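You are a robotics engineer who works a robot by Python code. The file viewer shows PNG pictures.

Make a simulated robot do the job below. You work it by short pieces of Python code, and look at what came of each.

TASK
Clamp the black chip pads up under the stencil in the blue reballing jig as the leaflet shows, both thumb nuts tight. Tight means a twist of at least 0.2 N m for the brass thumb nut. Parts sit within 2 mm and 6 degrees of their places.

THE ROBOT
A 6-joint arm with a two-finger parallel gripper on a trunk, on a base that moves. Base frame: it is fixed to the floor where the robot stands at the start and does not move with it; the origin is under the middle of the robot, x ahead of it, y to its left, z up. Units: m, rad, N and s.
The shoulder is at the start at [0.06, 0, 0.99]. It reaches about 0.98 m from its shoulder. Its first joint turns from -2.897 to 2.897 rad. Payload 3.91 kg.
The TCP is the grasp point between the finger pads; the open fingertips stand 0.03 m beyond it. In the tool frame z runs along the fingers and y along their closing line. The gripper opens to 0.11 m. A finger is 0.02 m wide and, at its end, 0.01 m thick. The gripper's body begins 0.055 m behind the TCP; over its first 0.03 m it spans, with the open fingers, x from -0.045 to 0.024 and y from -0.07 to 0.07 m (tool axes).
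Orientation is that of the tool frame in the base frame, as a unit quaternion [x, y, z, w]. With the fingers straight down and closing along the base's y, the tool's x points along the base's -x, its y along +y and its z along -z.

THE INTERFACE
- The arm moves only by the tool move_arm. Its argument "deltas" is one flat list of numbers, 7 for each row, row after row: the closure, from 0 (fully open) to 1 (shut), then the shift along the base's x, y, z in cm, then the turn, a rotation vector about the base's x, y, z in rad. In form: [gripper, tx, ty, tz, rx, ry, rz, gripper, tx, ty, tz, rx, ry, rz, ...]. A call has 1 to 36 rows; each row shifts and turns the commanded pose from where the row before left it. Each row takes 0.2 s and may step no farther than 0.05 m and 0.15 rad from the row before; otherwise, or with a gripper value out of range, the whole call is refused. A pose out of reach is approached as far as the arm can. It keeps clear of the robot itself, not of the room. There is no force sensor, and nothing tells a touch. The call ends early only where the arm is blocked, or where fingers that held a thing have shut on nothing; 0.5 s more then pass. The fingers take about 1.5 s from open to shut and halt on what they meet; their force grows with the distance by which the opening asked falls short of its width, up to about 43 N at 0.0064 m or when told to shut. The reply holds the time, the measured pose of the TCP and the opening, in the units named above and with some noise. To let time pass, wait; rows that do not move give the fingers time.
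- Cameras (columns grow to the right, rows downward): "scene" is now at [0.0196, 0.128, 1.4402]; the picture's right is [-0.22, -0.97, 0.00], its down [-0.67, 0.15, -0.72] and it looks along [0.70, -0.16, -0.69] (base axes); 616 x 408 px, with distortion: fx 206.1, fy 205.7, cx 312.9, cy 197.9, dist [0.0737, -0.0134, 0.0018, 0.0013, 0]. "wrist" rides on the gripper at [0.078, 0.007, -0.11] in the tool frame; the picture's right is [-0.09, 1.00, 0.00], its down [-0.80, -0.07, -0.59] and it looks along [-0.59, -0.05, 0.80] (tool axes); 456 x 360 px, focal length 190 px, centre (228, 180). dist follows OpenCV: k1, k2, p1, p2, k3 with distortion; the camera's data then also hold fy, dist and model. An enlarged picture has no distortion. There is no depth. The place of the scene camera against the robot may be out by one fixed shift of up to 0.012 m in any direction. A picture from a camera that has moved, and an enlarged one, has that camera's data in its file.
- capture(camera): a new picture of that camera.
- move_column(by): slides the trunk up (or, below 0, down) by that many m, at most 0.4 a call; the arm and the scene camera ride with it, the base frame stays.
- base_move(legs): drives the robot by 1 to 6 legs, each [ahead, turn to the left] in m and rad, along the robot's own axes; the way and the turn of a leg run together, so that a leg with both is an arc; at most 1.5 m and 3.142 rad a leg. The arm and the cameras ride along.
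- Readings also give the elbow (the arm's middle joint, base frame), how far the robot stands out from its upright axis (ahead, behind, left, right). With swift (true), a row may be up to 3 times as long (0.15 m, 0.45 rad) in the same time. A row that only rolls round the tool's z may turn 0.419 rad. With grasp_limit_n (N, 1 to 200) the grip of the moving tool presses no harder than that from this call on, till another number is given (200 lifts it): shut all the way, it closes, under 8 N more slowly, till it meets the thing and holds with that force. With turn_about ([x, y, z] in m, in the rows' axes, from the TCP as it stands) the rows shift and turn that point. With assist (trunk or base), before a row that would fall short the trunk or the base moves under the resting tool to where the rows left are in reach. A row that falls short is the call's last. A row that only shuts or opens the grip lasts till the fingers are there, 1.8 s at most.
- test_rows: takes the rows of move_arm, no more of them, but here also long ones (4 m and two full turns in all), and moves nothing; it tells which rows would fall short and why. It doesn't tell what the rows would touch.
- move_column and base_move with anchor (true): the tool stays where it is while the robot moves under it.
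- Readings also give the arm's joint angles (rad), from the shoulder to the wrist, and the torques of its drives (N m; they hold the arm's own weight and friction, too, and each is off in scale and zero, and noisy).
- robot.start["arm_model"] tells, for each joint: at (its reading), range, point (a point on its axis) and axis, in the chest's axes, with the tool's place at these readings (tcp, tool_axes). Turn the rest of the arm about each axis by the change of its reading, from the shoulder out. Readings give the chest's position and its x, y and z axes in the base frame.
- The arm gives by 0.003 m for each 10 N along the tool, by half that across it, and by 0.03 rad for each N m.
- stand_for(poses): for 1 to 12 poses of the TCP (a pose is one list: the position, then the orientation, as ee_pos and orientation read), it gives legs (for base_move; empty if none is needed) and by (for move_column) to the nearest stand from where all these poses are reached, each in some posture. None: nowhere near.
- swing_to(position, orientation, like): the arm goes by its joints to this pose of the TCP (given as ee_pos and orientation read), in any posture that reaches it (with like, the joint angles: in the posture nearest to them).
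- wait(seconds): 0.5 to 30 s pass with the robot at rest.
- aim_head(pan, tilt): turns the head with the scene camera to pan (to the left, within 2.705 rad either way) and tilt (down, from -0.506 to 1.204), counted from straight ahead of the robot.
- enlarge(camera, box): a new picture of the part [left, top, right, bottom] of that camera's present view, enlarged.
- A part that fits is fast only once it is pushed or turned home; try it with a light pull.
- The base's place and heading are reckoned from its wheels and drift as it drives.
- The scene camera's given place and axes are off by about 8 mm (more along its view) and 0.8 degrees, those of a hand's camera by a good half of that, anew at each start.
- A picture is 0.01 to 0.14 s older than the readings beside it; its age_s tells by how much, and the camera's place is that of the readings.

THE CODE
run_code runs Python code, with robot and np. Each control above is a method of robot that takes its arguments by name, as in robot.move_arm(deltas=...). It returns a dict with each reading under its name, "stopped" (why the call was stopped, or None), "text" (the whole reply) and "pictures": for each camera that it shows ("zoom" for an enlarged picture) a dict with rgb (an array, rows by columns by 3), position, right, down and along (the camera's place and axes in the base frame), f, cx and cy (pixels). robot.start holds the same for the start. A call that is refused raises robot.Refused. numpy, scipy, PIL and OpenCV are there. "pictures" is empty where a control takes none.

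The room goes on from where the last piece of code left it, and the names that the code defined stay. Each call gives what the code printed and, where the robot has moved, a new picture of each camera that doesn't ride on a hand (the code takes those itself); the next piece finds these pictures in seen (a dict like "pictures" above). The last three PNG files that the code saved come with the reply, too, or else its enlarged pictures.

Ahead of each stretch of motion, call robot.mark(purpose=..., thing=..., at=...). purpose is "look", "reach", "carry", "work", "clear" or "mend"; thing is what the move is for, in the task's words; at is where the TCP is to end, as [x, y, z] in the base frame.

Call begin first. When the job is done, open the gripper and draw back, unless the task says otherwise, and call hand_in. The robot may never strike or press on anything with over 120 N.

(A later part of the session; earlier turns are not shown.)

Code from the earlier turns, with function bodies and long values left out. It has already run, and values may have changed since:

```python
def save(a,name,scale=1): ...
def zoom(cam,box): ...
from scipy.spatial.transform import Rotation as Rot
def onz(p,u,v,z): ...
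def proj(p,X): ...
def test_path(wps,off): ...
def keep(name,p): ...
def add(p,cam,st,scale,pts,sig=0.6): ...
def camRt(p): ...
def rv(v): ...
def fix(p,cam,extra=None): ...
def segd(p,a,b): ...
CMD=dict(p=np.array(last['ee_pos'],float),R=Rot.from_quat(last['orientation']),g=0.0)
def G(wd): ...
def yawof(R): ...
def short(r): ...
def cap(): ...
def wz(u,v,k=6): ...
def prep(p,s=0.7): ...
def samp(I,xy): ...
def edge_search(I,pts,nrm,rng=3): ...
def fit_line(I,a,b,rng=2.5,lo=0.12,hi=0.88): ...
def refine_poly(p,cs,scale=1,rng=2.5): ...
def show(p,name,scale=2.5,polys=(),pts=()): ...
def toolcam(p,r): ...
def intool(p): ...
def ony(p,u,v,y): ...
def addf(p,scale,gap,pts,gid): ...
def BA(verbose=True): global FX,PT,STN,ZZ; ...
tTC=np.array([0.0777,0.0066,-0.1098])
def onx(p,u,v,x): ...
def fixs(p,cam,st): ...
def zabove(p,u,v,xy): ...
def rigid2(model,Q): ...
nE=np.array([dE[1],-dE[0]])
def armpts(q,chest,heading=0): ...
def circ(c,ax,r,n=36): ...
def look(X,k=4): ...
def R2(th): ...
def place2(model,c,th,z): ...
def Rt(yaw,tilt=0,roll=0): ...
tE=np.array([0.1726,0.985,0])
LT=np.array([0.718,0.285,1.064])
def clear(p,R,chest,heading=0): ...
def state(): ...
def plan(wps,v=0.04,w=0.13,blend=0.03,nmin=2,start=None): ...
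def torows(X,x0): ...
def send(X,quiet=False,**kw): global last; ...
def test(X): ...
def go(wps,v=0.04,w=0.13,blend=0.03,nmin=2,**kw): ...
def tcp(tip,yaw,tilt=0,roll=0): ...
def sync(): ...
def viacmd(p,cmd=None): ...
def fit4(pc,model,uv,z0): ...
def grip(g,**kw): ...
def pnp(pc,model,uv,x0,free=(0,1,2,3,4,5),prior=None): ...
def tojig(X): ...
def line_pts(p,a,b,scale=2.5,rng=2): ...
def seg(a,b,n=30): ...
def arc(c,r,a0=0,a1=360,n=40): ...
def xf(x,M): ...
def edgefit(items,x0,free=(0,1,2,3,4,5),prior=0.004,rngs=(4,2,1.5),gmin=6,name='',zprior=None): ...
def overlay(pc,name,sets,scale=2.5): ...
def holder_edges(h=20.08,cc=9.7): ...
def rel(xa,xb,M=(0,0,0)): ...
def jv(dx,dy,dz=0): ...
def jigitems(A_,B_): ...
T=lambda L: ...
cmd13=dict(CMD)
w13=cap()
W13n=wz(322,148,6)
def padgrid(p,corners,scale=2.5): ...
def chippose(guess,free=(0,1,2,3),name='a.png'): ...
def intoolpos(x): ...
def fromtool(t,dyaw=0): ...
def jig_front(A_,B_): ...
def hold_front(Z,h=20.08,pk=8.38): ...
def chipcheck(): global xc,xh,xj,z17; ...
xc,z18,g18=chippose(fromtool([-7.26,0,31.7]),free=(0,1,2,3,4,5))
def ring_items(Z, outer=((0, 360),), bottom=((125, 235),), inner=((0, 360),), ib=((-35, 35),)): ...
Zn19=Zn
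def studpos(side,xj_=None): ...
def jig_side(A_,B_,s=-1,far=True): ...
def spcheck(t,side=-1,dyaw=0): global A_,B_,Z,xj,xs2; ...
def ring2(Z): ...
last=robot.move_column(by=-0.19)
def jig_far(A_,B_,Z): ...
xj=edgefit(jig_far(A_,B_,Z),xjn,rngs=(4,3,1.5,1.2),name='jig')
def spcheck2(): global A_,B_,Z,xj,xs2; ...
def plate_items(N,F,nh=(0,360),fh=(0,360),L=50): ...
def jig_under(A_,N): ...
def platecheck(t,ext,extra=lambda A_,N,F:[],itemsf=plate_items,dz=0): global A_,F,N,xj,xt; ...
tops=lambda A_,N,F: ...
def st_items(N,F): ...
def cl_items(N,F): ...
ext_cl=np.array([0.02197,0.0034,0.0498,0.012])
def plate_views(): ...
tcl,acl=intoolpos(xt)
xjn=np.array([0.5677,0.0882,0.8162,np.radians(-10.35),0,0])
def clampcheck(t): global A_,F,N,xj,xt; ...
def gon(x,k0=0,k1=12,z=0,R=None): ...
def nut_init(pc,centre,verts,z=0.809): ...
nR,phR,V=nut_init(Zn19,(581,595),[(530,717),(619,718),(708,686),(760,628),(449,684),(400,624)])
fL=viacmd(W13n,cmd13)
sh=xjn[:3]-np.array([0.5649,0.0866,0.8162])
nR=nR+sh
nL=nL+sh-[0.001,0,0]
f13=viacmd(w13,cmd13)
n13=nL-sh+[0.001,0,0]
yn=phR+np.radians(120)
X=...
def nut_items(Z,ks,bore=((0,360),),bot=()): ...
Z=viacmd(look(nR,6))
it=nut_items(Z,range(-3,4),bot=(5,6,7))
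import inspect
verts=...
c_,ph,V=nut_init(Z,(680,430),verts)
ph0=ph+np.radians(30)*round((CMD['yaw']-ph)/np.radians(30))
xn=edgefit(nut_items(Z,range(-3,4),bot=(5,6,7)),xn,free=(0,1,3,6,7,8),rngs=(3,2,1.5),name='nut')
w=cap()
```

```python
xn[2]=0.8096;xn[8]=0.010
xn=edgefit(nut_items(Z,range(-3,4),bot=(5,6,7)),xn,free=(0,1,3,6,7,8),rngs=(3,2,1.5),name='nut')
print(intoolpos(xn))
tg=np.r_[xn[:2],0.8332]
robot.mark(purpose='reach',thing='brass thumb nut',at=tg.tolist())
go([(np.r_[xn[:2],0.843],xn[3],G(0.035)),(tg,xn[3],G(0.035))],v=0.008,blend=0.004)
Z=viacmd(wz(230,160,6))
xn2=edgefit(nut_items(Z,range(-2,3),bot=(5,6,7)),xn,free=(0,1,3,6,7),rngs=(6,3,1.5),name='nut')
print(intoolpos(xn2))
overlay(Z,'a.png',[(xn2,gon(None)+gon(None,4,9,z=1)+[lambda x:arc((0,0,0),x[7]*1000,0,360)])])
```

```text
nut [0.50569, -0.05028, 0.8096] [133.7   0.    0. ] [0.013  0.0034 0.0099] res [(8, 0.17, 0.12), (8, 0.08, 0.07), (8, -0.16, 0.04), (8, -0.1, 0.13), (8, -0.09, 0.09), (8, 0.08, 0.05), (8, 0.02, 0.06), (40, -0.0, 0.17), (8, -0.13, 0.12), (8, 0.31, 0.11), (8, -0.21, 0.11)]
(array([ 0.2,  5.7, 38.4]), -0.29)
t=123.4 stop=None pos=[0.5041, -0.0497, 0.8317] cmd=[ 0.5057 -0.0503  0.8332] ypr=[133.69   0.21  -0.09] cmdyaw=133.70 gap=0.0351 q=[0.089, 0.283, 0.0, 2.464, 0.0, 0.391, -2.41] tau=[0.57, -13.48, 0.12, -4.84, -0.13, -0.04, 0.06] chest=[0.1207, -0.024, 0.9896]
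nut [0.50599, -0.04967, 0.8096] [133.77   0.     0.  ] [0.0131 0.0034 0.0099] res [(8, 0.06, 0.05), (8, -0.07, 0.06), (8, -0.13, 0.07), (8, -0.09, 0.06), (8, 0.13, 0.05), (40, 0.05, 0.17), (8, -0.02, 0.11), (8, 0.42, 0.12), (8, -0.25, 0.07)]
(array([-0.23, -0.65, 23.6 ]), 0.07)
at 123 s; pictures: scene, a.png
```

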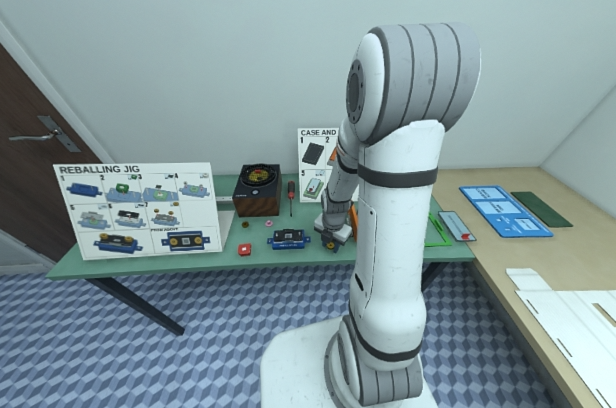

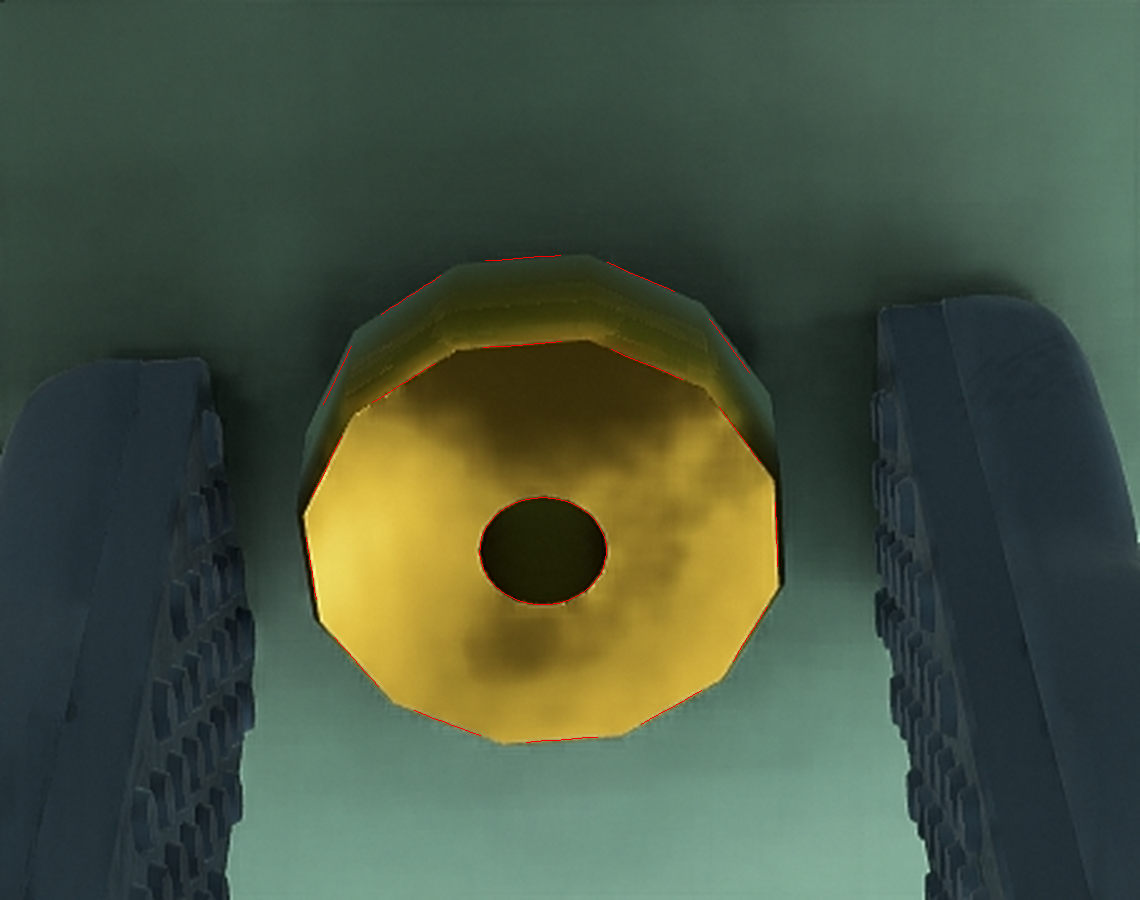

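```python
grip(1.0)
Z=viacmd(wz(230,160,6))
x0=np.r_[fromtool([-0.2,0,23.6]),0.013,0.0034,0.010]
xn3=edgefit(nut_items(Z,range(-2,3),bot=(5,6,7)),x0,free=(0,1,3,6,7),rngs=(6,3,1.5),name='nut')
print(intoolpos(xn3))
xn4=edgefit(nut_items(Z,range(-2,3),bot=(5,6,7)),x0,free=(0,1,2,3,7,8),rngs=(6,3,1.5),name='nut')
print(intoolpos(xn4))
overlay(Z,'a.png',[(xn3,gon(None)+gon(None,4,9,z=1)+[lambda x:arc((0,0,0),x[7]*1000,0,360)])])
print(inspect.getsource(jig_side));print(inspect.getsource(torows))
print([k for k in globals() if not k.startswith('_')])
```

```text
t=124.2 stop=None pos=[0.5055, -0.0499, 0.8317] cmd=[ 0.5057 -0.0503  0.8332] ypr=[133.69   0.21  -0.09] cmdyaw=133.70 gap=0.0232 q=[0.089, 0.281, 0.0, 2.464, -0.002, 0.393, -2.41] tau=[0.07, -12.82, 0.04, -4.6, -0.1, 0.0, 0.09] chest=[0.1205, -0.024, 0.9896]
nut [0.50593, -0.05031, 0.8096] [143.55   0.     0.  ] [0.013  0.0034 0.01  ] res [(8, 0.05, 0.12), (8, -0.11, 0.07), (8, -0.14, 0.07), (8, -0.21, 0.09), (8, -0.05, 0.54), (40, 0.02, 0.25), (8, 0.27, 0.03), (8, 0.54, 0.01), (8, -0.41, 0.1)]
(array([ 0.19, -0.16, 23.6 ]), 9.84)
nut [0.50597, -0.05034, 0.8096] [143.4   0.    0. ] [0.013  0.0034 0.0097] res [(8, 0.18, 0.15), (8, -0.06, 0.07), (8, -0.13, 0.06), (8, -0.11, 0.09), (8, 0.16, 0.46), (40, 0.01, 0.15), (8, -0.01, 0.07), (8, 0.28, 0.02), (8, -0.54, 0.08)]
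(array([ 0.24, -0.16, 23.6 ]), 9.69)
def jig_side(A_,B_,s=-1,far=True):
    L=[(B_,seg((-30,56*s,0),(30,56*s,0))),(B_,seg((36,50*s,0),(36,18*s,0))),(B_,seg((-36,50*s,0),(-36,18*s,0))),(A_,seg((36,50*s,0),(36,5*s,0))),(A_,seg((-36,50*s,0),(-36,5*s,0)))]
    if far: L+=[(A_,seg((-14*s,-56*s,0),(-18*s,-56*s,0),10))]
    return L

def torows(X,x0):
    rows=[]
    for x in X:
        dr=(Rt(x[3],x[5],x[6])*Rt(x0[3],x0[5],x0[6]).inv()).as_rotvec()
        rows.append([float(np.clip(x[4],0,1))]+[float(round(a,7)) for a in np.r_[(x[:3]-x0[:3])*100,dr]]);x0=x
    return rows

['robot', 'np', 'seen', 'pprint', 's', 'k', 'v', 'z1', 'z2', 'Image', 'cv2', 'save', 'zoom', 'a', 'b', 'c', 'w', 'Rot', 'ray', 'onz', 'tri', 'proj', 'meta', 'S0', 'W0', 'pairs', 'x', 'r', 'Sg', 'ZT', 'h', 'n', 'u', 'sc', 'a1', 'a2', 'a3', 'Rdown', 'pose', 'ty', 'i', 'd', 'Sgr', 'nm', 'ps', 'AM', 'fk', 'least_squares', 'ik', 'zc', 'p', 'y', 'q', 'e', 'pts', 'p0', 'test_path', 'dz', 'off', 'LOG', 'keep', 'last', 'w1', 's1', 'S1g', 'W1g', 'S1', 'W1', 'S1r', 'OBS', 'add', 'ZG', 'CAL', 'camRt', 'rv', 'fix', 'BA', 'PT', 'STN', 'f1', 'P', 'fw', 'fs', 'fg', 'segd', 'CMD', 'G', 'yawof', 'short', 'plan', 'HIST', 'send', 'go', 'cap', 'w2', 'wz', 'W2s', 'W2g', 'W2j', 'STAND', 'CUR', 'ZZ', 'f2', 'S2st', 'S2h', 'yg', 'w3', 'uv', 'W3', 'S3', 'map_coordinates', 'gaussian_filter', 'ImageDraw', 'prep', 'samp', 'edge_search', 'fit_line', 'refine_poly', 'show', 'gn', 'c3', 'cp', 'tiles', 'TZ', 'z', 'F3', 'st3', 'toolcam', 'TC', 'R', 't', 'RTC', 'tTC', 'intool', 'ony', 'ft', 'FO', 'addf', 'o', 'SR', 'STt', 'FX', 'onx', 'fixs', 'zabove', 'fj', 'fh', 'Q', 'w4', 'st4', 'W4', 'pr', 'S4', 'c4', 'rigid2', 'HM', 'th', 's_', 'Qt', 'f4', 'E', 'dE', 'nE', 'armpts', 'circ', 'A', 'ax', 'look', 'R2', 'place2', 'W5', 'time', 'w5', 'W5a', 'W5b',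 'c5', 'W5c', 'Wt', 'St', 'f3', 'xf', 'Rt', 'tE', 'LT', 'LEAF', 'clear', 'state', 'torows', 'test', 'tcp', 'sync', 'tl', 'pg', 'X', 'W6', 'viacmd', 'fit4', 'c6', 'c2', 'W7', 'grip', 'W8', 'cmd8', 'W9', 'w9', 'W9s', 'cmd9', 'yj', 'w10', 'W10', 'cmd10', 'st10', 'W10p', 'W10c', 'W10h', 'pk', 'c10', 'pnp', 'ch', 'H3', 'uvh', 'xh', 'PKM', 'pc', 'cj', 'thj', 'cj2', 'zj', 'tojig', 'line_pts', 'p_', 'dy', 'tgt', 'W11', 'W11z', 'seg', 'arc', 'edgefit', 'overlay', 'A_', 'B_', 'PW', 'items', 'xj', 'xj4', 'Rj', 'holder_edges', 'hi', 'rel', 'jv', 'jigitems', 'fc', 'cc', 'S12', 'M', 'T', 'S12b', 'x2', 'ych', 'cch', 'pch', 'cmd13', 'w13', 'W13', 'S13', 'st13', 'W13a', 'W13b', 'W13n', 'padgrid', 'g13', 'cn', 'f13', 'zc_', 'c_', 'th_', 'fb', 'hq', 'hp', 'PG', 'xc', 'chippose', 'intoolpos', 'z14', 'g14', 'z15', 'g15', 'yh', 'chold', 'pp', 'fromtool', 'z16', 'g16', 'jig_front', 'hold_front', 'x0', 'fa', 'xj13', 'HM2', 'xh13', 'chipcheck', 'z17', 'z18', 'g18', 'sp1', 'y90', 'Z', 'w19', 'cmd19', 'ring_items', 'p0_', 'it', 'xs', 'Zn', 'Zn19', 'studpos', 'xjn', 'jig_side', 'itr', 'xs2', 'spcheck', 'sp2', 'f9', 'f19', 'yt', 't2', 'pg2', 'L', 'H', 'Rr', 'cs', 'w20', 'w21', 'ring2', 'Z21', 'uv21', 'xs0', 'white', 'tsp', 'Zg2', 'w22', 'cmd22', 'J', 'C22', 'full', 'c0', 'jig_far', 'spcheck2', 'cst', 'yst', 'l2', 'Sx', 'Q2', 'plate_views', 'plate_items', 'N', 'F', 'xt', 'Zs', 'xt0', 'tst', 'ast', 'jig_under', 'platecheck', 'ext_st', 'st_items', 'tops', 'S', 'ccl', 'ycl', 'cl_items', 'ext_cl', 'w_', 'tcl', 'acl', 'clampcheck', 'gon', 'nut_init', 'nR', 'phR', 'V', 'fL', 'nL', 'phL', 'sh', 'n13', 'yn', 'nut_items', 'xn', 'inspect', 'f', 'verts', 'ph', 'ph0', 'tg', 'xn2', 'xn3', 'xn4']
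at 124 s; pictures: scene, a.png
```

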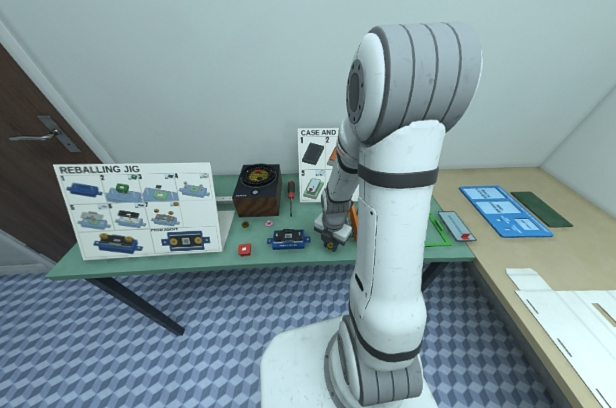

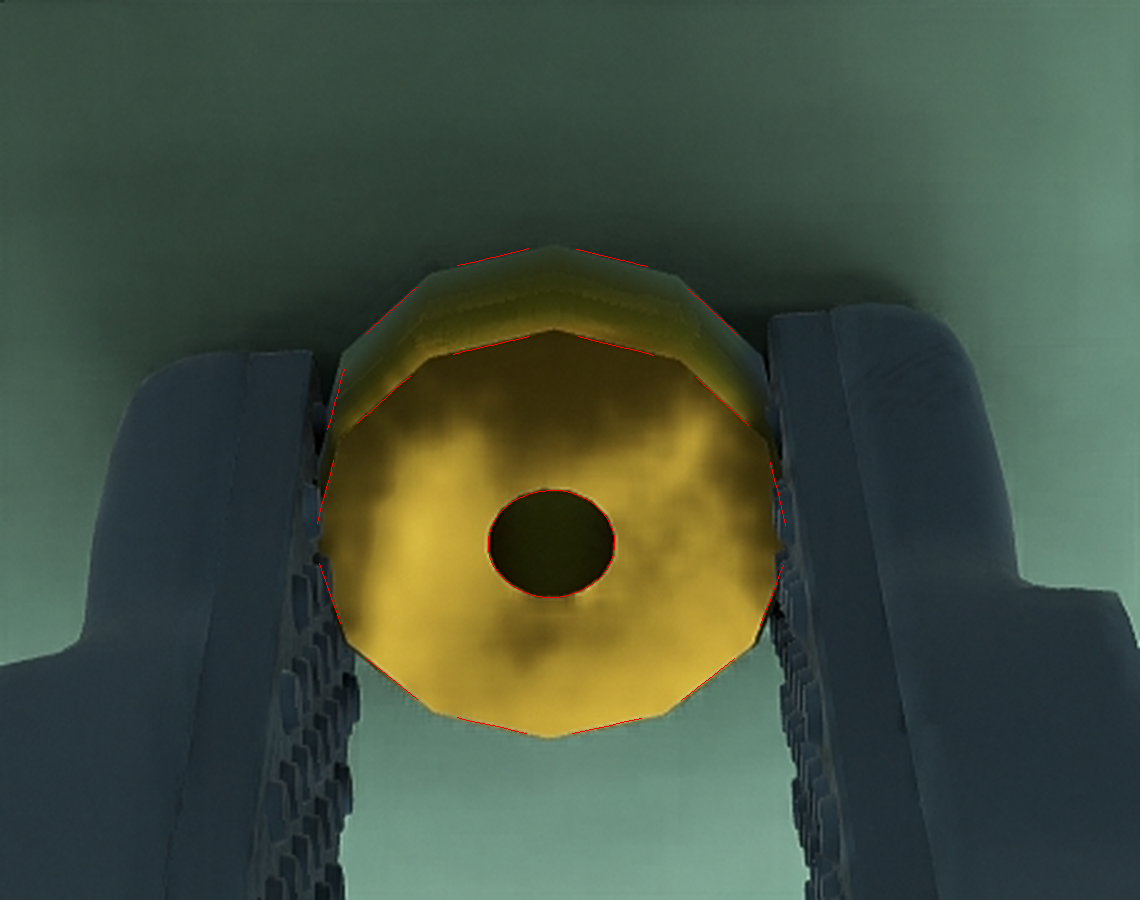

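```python
print(last["joints allow a turn about the tool's z of"])
tn=np.array([0.2,-0.16,23.6])
sR=studpos(-1,xjn)-[0.0003,0,0];print(sR)
y0=np.radians(178)
pt=np.r_[sR[:2],0.885]
X=plan([(np.r_[CMD['p'][:2],0.845],None),(np.r_[CMD['p'][:2]+[0.005,0.008],0.897],CMD['yaw']+0.2),(np.r_[sR[:2],0.897],y0),(pt,y0)],v=0.03,blend=0.025)
print(test(X))
robot.mark(purpose='carry',thing='brass thumb nut',at=np.r_[sR[:2],0.874].tolist())
send(X)
print(last["joints allow a turn about the tool's z of"])
w=cap();save(w['rgb'],'b.png',2)
Z=viacmd(wz(230,160,6))
x0=np.r_[fromtool(tn,np.radians(9.8)),0.013,0.0034,0.010]
xn3=edgefit(nut_items(Z,range(-2,3),bot=(5,6,7)),x0,free=(0,1,3,6,7),rngs=(6,3,1.5),name='nut')
print(intoolpos(xn3))
Z2=viacmd(wz(230,140,2.5));save(Z2['rgb'],'c.png',2.5)
overlay(Z,'a.png',[(xn3,gon(None)+gon(None,4,9,z=1)+[lambda x:arc((0,0,0),x[7]*1000,0,360)])])
```

```text
[5.411, -0.524]
[0.5602 0.0489 0.8442]
every row is in reach
t=126.4 stop=None pos=[0.5596, 0.0494, 0.8822] cmd=[0.5602 0.0489 0.885 ] ypr=[177.94  -0.01  -0.46] cmdyaw=178.00 gap=0.0232 q=[-0.176, 0.26, 0.0, 2.258, 0.01, 0.621, -2.929] tau=[0.64, -14.58, 0.08, -7.04, -0.01, 0.0, 0.03] chest=[0.1208, -0.024, 0.9896]
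[5.934, 0.0]
nut [0.56041, 0.049, 0.8614] [187.97   0.     0.  ] [0.0129 0.0034 0.01  ] res [(8, 0.02, 0.44), (8, -0.14, 0.12), (8, -0.02, 0.08), (8, -0.0, 0.05), (7, -0.43, 0.82), (40, 0.03, 0.27), (8, 0.29, 0.1), (8, 0.34, 0.05), (7, -0.16, 0.1)]
(array([ 0.19, -0.16, 23.6 ]), 9.97)
at 126 s; pictures: scene, b.png, c.png, a.png
```

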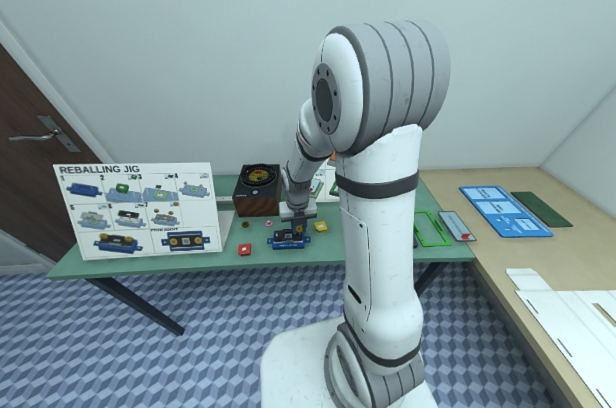

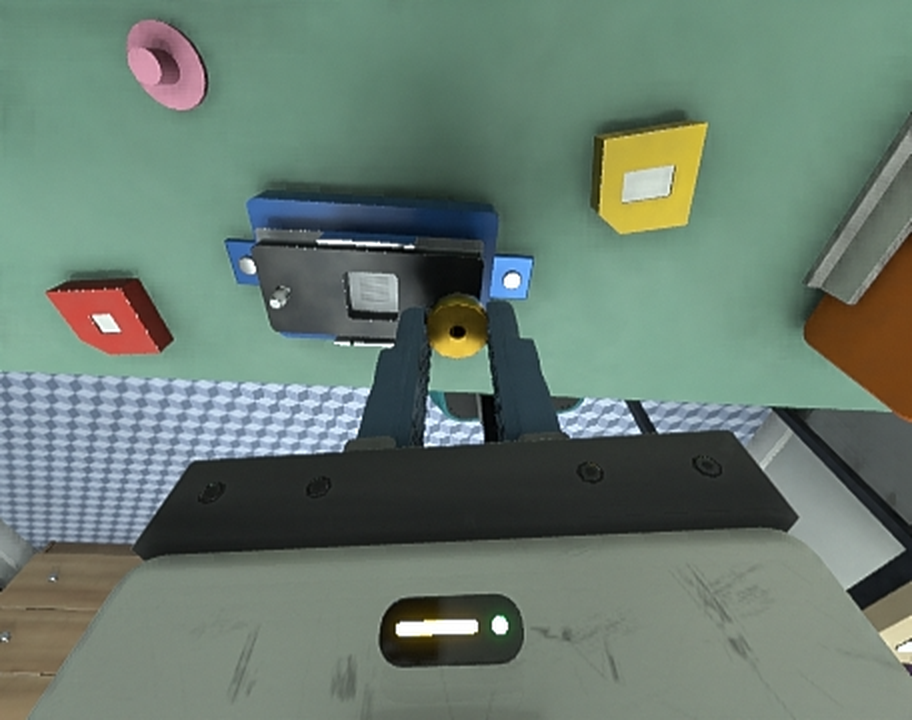

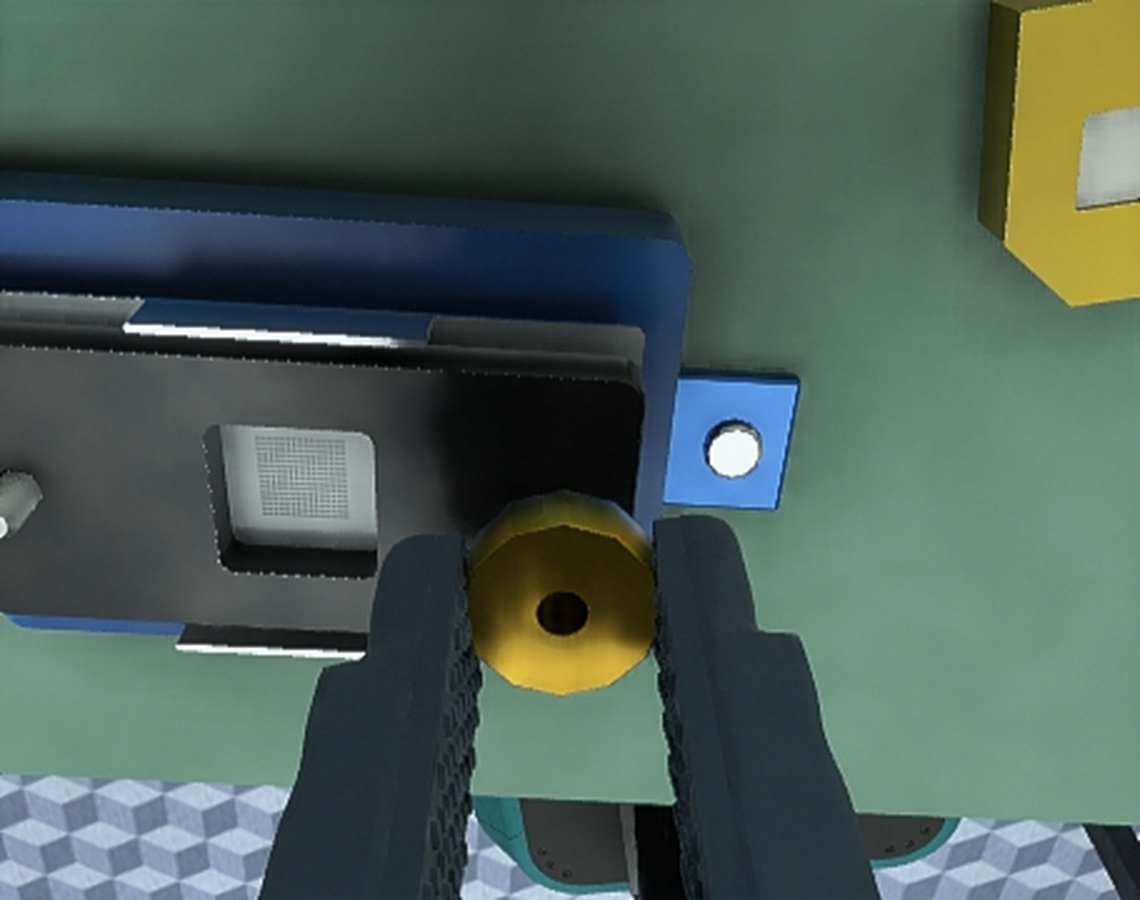

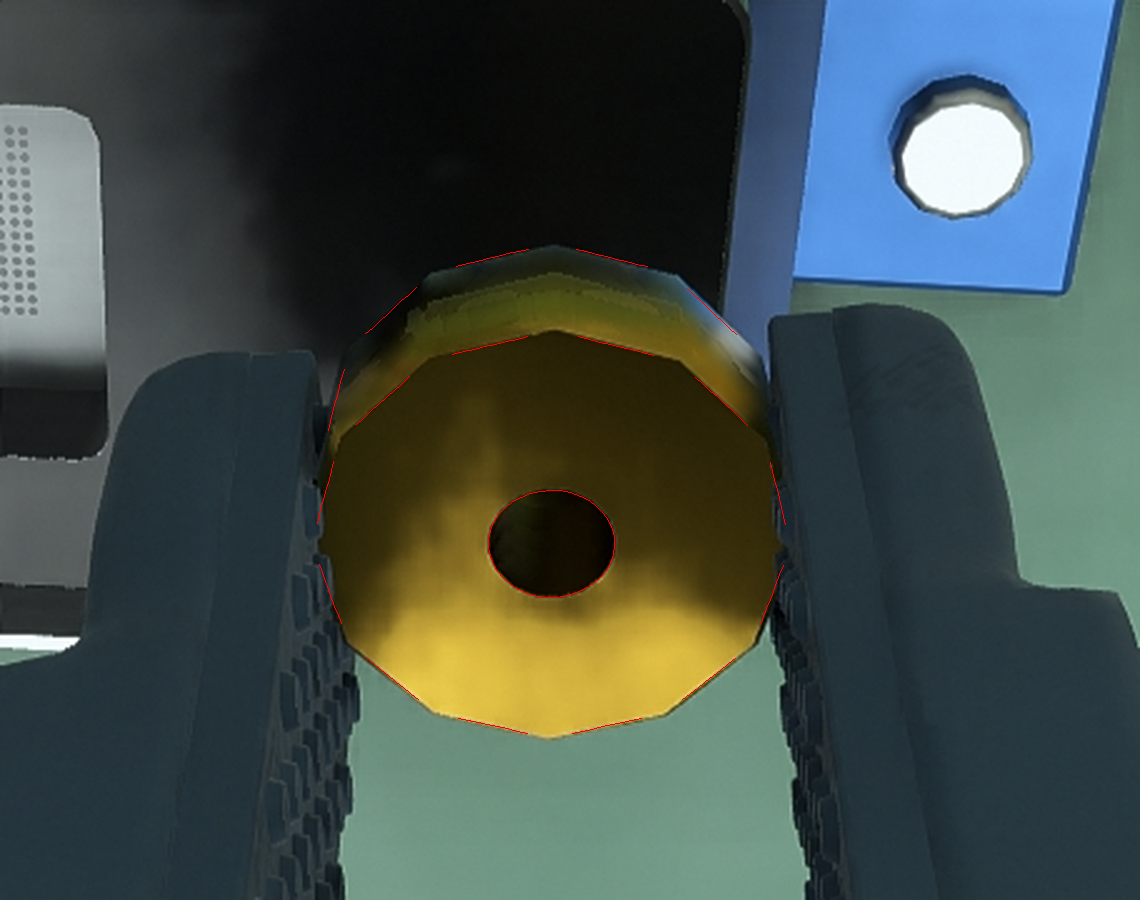

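```python
print(ext_cl,xc if 'xc' in globals() else None)
A_=viacmd(wz(190,135,3));B_=viacmd(wz(228,125,5));C_=viacmd(wz(148,138,4.5))
it=[(A_,seg((36,-48,0),(36,48,0))),(B_,seg((36,-48,0),(36,-5,0))),(B_,seg((30,-56,0),(-14,-56,0))),(C_,seg((32,56,0),(18,56,0))),(C_,seg((-36,48,0),(-36,24,0))),(C_,arc((0,40,28),2.0,n=24)),(Z,seg((8,-56,0),(-14,-56,0)))]
xa=edgefit(it,xjn,free=(0,1,2,3),rngs=(5,3,1.5,1.2),name='jig4')
xb=edgefit(it,xa,rngs=(2,1.5,1.2),name='jig6')
for x_ in (xa,xb): print(studpos(-1,x_),rel(xn3,x_,(0,0,-0.010)))
overlay(A_,'a.png',[(xb,[m for _,m in it])]);overlay(C_,'b.png',[(xb,[m for _,m in it])])
```

```text
[0.022  0.0034 0.0498 0.012 ] [ 0.5652  0.0858  0.823  -0.1786 -0.0061 -0.0069]
jig4 [0.567, 0.08744, 0.81692] [-10.19   0.     0.  ] [] res [(23, -0.1, 0.19), (26, -0.06, 0.2), (28, -0.1, 0.23), (30, 0.17, 0.15), (28, -0.04, 0.18), (24, -0.25, 0.3), (25, 0.07, 0.24)]
jig6 [0.567, 0.08745, 0.81695] [-10.13   0.02  -0.14] [] res [(23, -0.11, 0.18), (26, -0.05, 0.21), (28, -0.07, 0.21), (30, 0.1, 0.14), (28, -0.02, 0.18), (24, -0.21, 0.18), (25, 0.04, 0.25)]
[0.5599 0.0481 0.8449] (array([  0.32, -39.  ,  34.48]), array([-161.83,    0.  ,    0.  ]))
[0.56   0.0481 0.845 ] (array([  0.27, -39.1 ,  34.35]), array([-161.89,    0.06,   -0.13]))
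at 126 s; pictures: a.png, b.png
```

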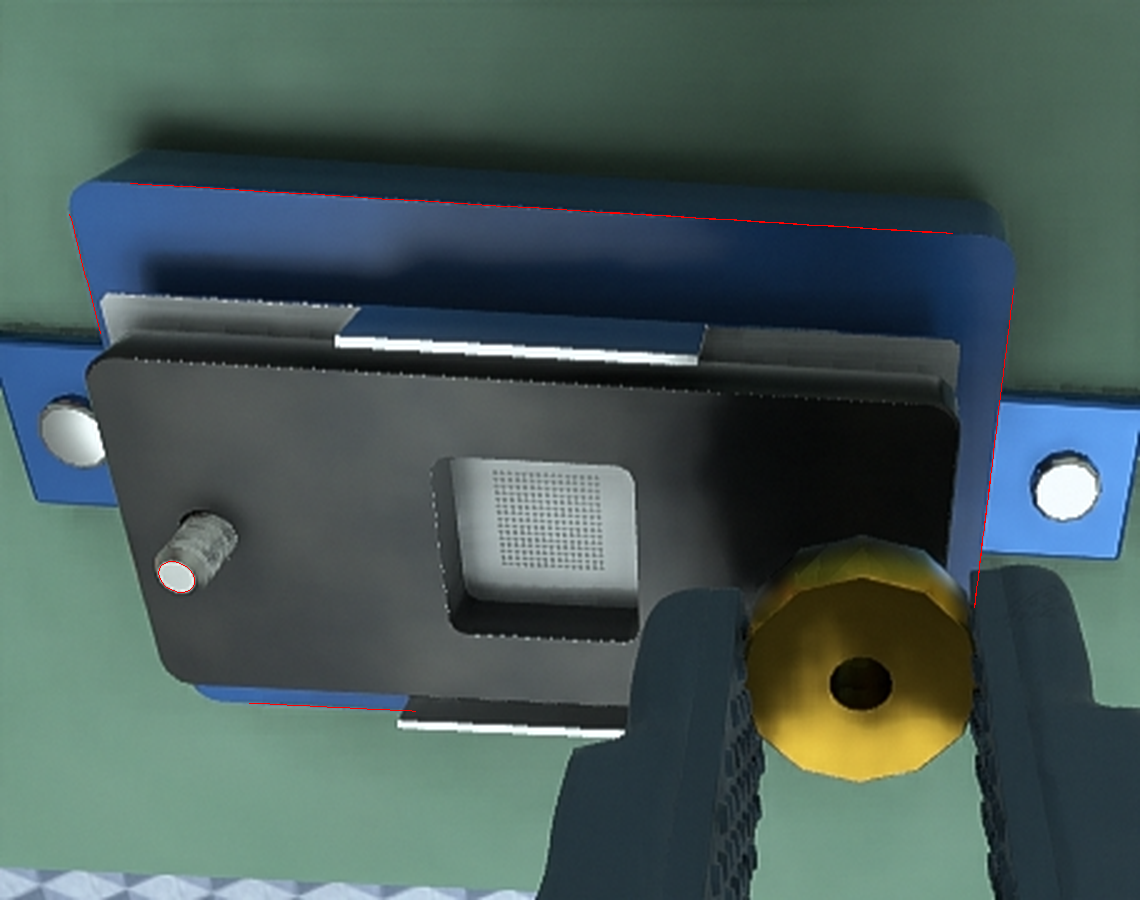

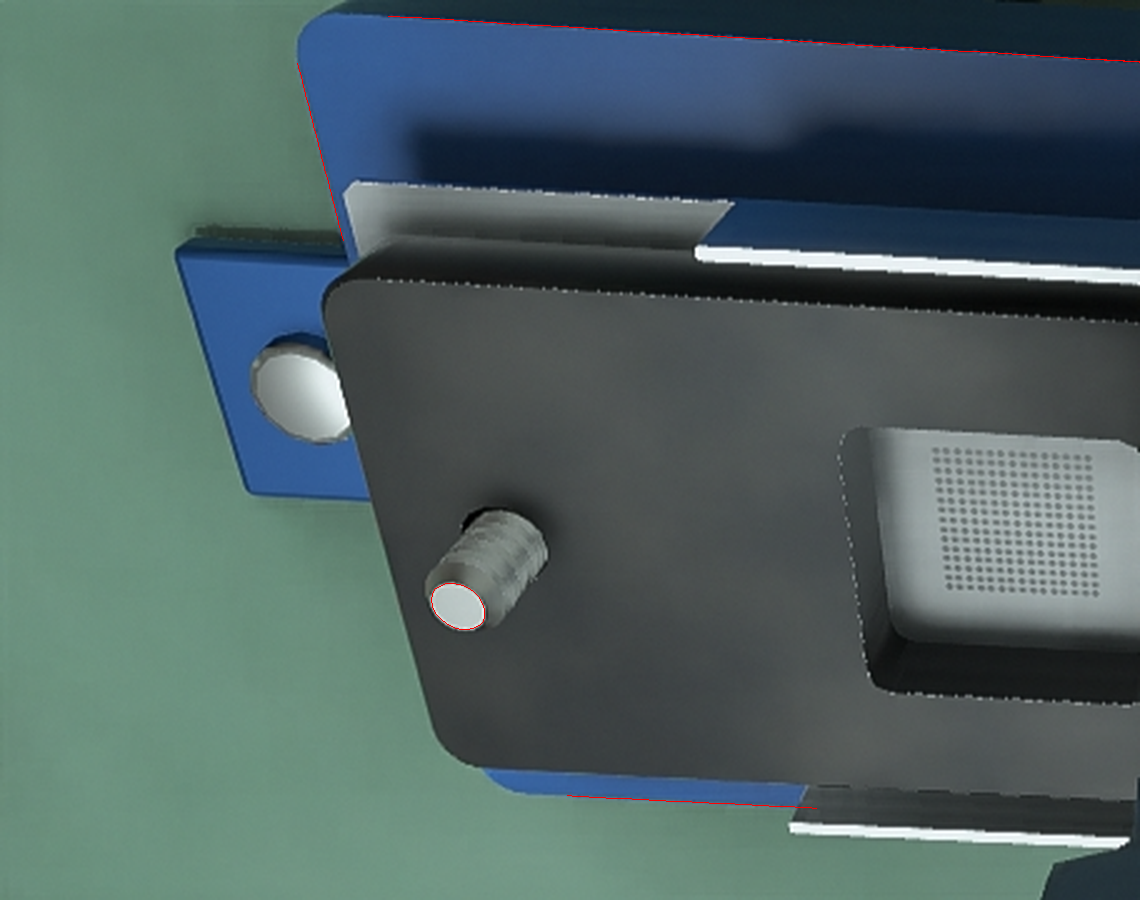

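```python
def hit_box(o,P_,lo,hi):
    d=P_-o;d=np.where(abs(d)<1e-12,1e-12,d);t1=(np.array(lo)/1000-o)/d;t2=(np.array(hi)/1000-o)/d
    tn_=np.minimum(t1,t2).max(1);tf=np.maximum(t1,t2).min(1);return (tn_<tf)&(tn_<0.999)&(tf>0)
def vis(M,x,plate=True,nuts=()):
    Rr=Rt(CMD['yaw'],CMD['tilt'],CMD['roll']);Pw=xf(x,M);Pt=Rr.inv().apply(Pw-CMD['p']);g=last['finger_gap']*500+1
    bad=hit_box(tTC,Pt,(-11,-g-11.5,-60),(11,g+11.5,33))|hit_box(tTC,Pt,(-13,-g-17,-60),(13,g+17,5))|hit_box(tTC,Pt,(-15,-15,20),(15,15,36))|hit_box(tTC,Pt,(-26,-58,-90),(26,58,-52))
    cam=CMD['p']+Rr.apply(tTC);oj=Rot.from_euler('z',-x[3]).apply(cam-x[:3])
    if plate: bad|=hit_box(oj,M,(-23.5,-51.5,8),(23.5,51.5,18.5))|hit_box(oj,M,(-27.5,-51.5,7),(27.5,51.5,9.5))|hit_box(oj,M,(-27.5,-21.5,1),(27.5,21.5,20))
    for s_ in nuts: bad|=hit_box(oj,M,(-14,40*s_-14,17.6),(14,40*s_+14,30))
    return ~bad
def runs(ok,nmin=6):
    i=np.flatnonzero(ok);return [r for r in np.split(i,np.flatnonzero(np.diff(i)>1)+1) if len(r)>=nmin]
def jigfit(x0,nuts=(),name='jig',rngs=(6,3,1.5,1.2),ov=None):
    wv=viacmd(cap());pics=[viacmd(wz(*proj(wv,xf(x0,np.array([[0,yy,0.004]])))[0],3.6)) for yy in (-0.03,0.03)]
    E_=[(seg((36*a,-49,0),(36*a,49,0),60),True) for a in(1,-1)]+[(seg((-30,56*a,0),(30,56*a,0),40),True) for a in(1,-1)]+[(arc((0,40*a,28),2.0,n=24),False) for a in (1,-1) if a not in nuts]
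    it=[]
    for pc in pics:
        for M,pl in E_:
            uv=proj(pc,xf(x0,M));ok=vis(M,x0,pl,nuts)&(uv[:,0]>8)&(uv[:,0]<448)&(uv[:,1]>8)&(uv[:,1]<352)
            it+=[(pc,M[r]) for r in runs(ok)]
    import io,contextlib
    with contextlib.redirect_stdout(io.StringIO()) as o: x=edgefit(it,np.r_[x0[:4],0,0],rngs=rngs,prior=0.003,name=name)
    print(o.getvalue()[:260])
    if ov: overlay(pics[0 if CMD['p'][1]<x0[1] else 1],ov,[(x,[m for _,m in it])],scale=2)
    return x
def nutfit(x0,ov='a.png',rngs=(5,3,1.5),free=(0,1,2,3)):
    global Z
    Z=viacmd(wz(230,160,6))
    import io,contextlib
    with contextlib.redirect_stdout(io.StringIO()) as o: x=edgefit(nut_items(Z,range(-2,2),bot=(5,6)),x0,free=free,rngs=rngs,name='nut',gmin=4)
    if ov: overlay(Z,ov,[(x,gon(None)+gon(None,4,9,z=1)+[lambda x:arc((0,0,0),x[7]*1000,0,360)])],scale=2)
    return x
NX=[0.013,0.0034,0.010]
def nutcheck(t,ang,nuts=()):
    global xj,xn
    xj=jigfit(xjm,nuts,ov='b.png')
    xn=nutfit(np.r_[fromtool(t,np.radians(ang)),NX]);print('nut in tool',intoolpos(xn),'bottom in jig',rel(xn,xj,(0,0,-0.010))[0],'axis in jig',rel(fromtool([0,0,30]),xj,(0,0,0))[0])
xjm=np.r_[0.5671,0.0877,0.8167,np.radians(-10.2),0,0]
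nutcheck(tn,9.9)
p=CMD['p']+jv(-0.3,-0.75,0)
go([(p+[0,0,-0.003],),(p+[0,0,-0.0092],)],v=0.003,blend=0.002)
nutcheck(tn,9.9)
```

```text
jig [0.56705, 0.08745, 0.81703] [-10.17  -0.02  -0.01] [] res [(37, -0.05, 0.18), (18, -0.02, 0.13), (45, 0.02, 0.17), (13, -0.06, 0.11), (24, -0.17, 0.07)]

nut in tool (array([-0.17, -0.19, 24.17]), 9.64) bottom in jig [ -0.1  -39.05  33.8 ] axis in jig [  0.09 -39.21  37.97]
t=127.7 stop=None pos=[0.5573, 0.048, 0.8757] cmd=[0.5598 0.0482 0.8758] ypr=[177.94  -0.    -0.23] cmdyaw=178.00 gap=0.0232 q=[-0.176, 0.274, 0.0, 2.265, 0.009, 0.6, -2.927] tau=[0.6, -11.85, 0.13, -5.14, 0.0, -0.27, 0.05] chest=[0.1203, -0.0241, 0.9897]
jig [0.56725, 0.08764, 0.81471] [-10.09  -0.02   0.  ] [] res [(36, -0.01, 0.18), (16, 0.01, 0.09), (46, -0.03, 0.18), (12, -0.04, 0.1), (24, -0.16, 0.08)]

nut in tool (array([-0.16, -0.18, 24.13]), 9.2) bottom in jig [ -0.61 -40.02  26.95] axis in jig [ -0.43 -40.17  31.09]
at 128 s; pictures: scene, b.png, a.png
```

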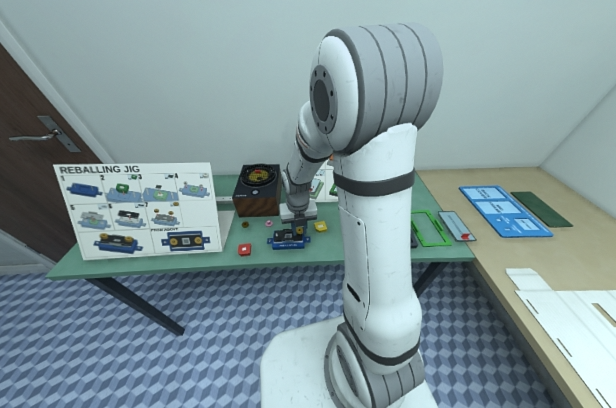

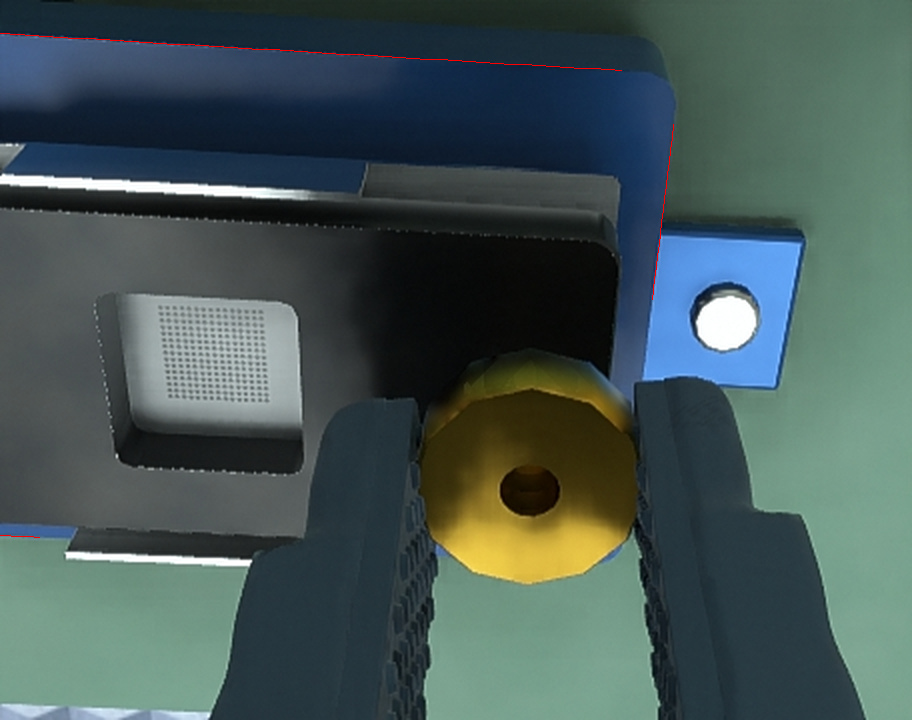

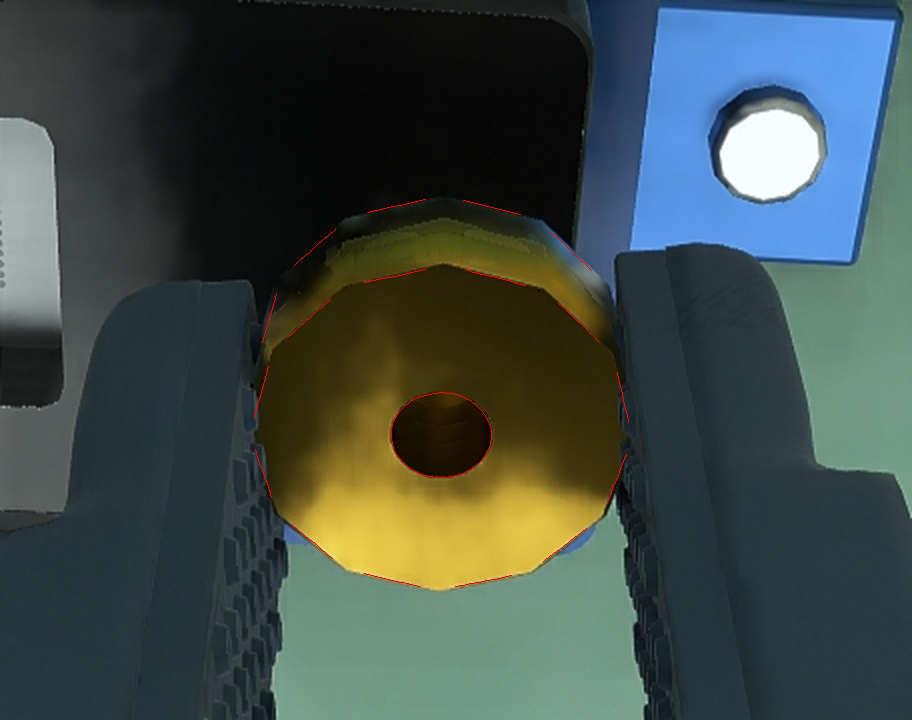

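```python
def rollX(total,wmax=0.41,g=None):
    n=int(np.ceil(abs(total)/wmax))+1;W=np.ones(n);W[0]=W[-1]=0.5;c=np.cumsum(W)/W.sum()*total
    X=[]
    for a in c:
        x=state();x[3]+=a
        if g is not None:x[4]=g
        X.append(x)
    return X
X=rollX(-np.radians(330));print(len(X),test(X))
robot.mark(purpose='work',thing='brass thumb nut',at=CMD['p'].tolist())
send(X);print(last["joints allow a turn about the tool's z of"])
nutcheck(tn,9.9)
```

```text
16 every row is in reach
t=131.5 stop=None pos=[0.5593, 0.0492, 0.8759] cmd=[0.5598 0.0482 0.8758] ypr=[-152.34    0.25   -0.06] cmdyaw=-152.00 gap=0.0231 q=[-0.18, 0.274, 0.0, 2.267, 0.003, 0.595, 2.845] tau=[0.11, -11.8, 0.21, -5.56, -0.18, -0.04, 0.09] chest=[0.1203, -0.0242, 0.9896]
[0.175, -5.76]
jig [0.56674, 0.08702, 0.81485] [-9.83  0.31  0.01] [] res [(24, 0.03, 0.21), (7, 0.05, 0.05), (25, 0.01, 0.19), (16, 0.08, 0.12), (24, -0.37, 0.18)]

nut in tool (array([-0.23, -0.18, 24.2 ]), 9.23) bottom in jig [ -0.65 -39.46  26.75] axis in jig [ -0.38 -39.46  30.95]
at 131 s; pictures: scene, b.png, a.png
```

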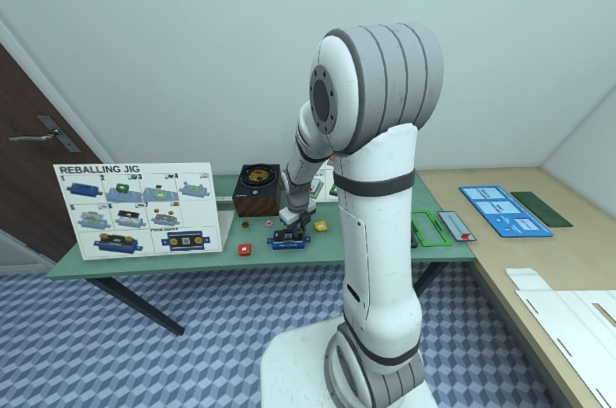

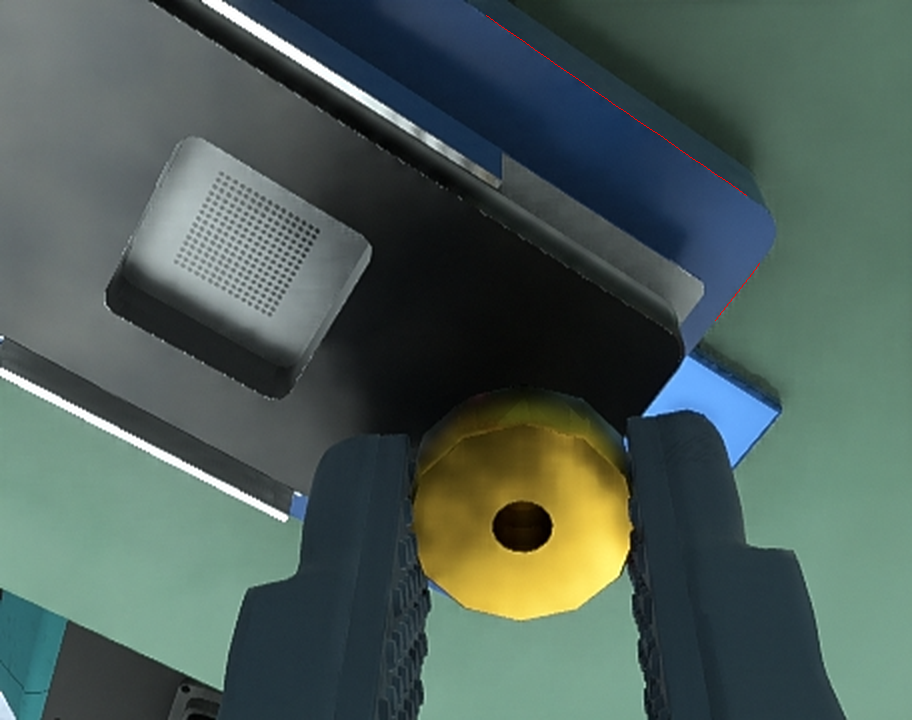

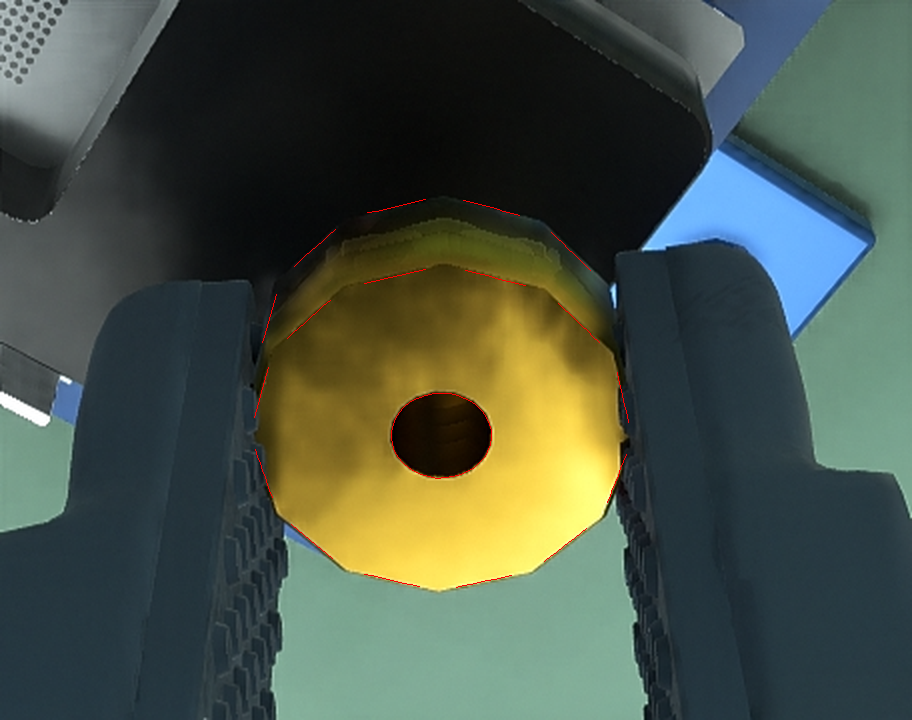

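```python
cmdH=dict(CMD);cmdH.update(p=pt.copy(),yaw=y0)
HA,HB,HC=A_,B_,C_
w=cap();save(w['rgb'],'b.png',2)
P1=viacmd(wz(190,110,2.4));overlay(P1,'a.png',[(xj,[seg((36*a,-49,0),(36*a,49,0),60) for a in(1,-1)]+[seg((-30,56*a,0),(30,56*a,0),40) for a in(1,-1)]+[arc((0,40,28),2.0)]+[seg((22*a,-44,17.5),(22*a,44,17.5),60) for a in(1,-1)]+[seg((-16,50*a,17.5),(16,50*a,17.5),60) for a in(1,-1)])])
sz=zoom('scene',[266,220,314,252]);save(sz['rgb'],'c.png',2)
rr=[robot.capture(camera='wrist') for _ in range(8)]
print(rr[0].keys())
if 'joint torques' in rr[0]:
    for k in ('ee_pos','joint angles','joint torques'): print(k,np.mean([r[k] for r in rr],0),np.std([r[k] for r in rr],0))
```

```text
dict_keys(['stopped', 'text', 'taken', 'pictures'])
at 131 s; pictures: b.png, a.png, c.png
```

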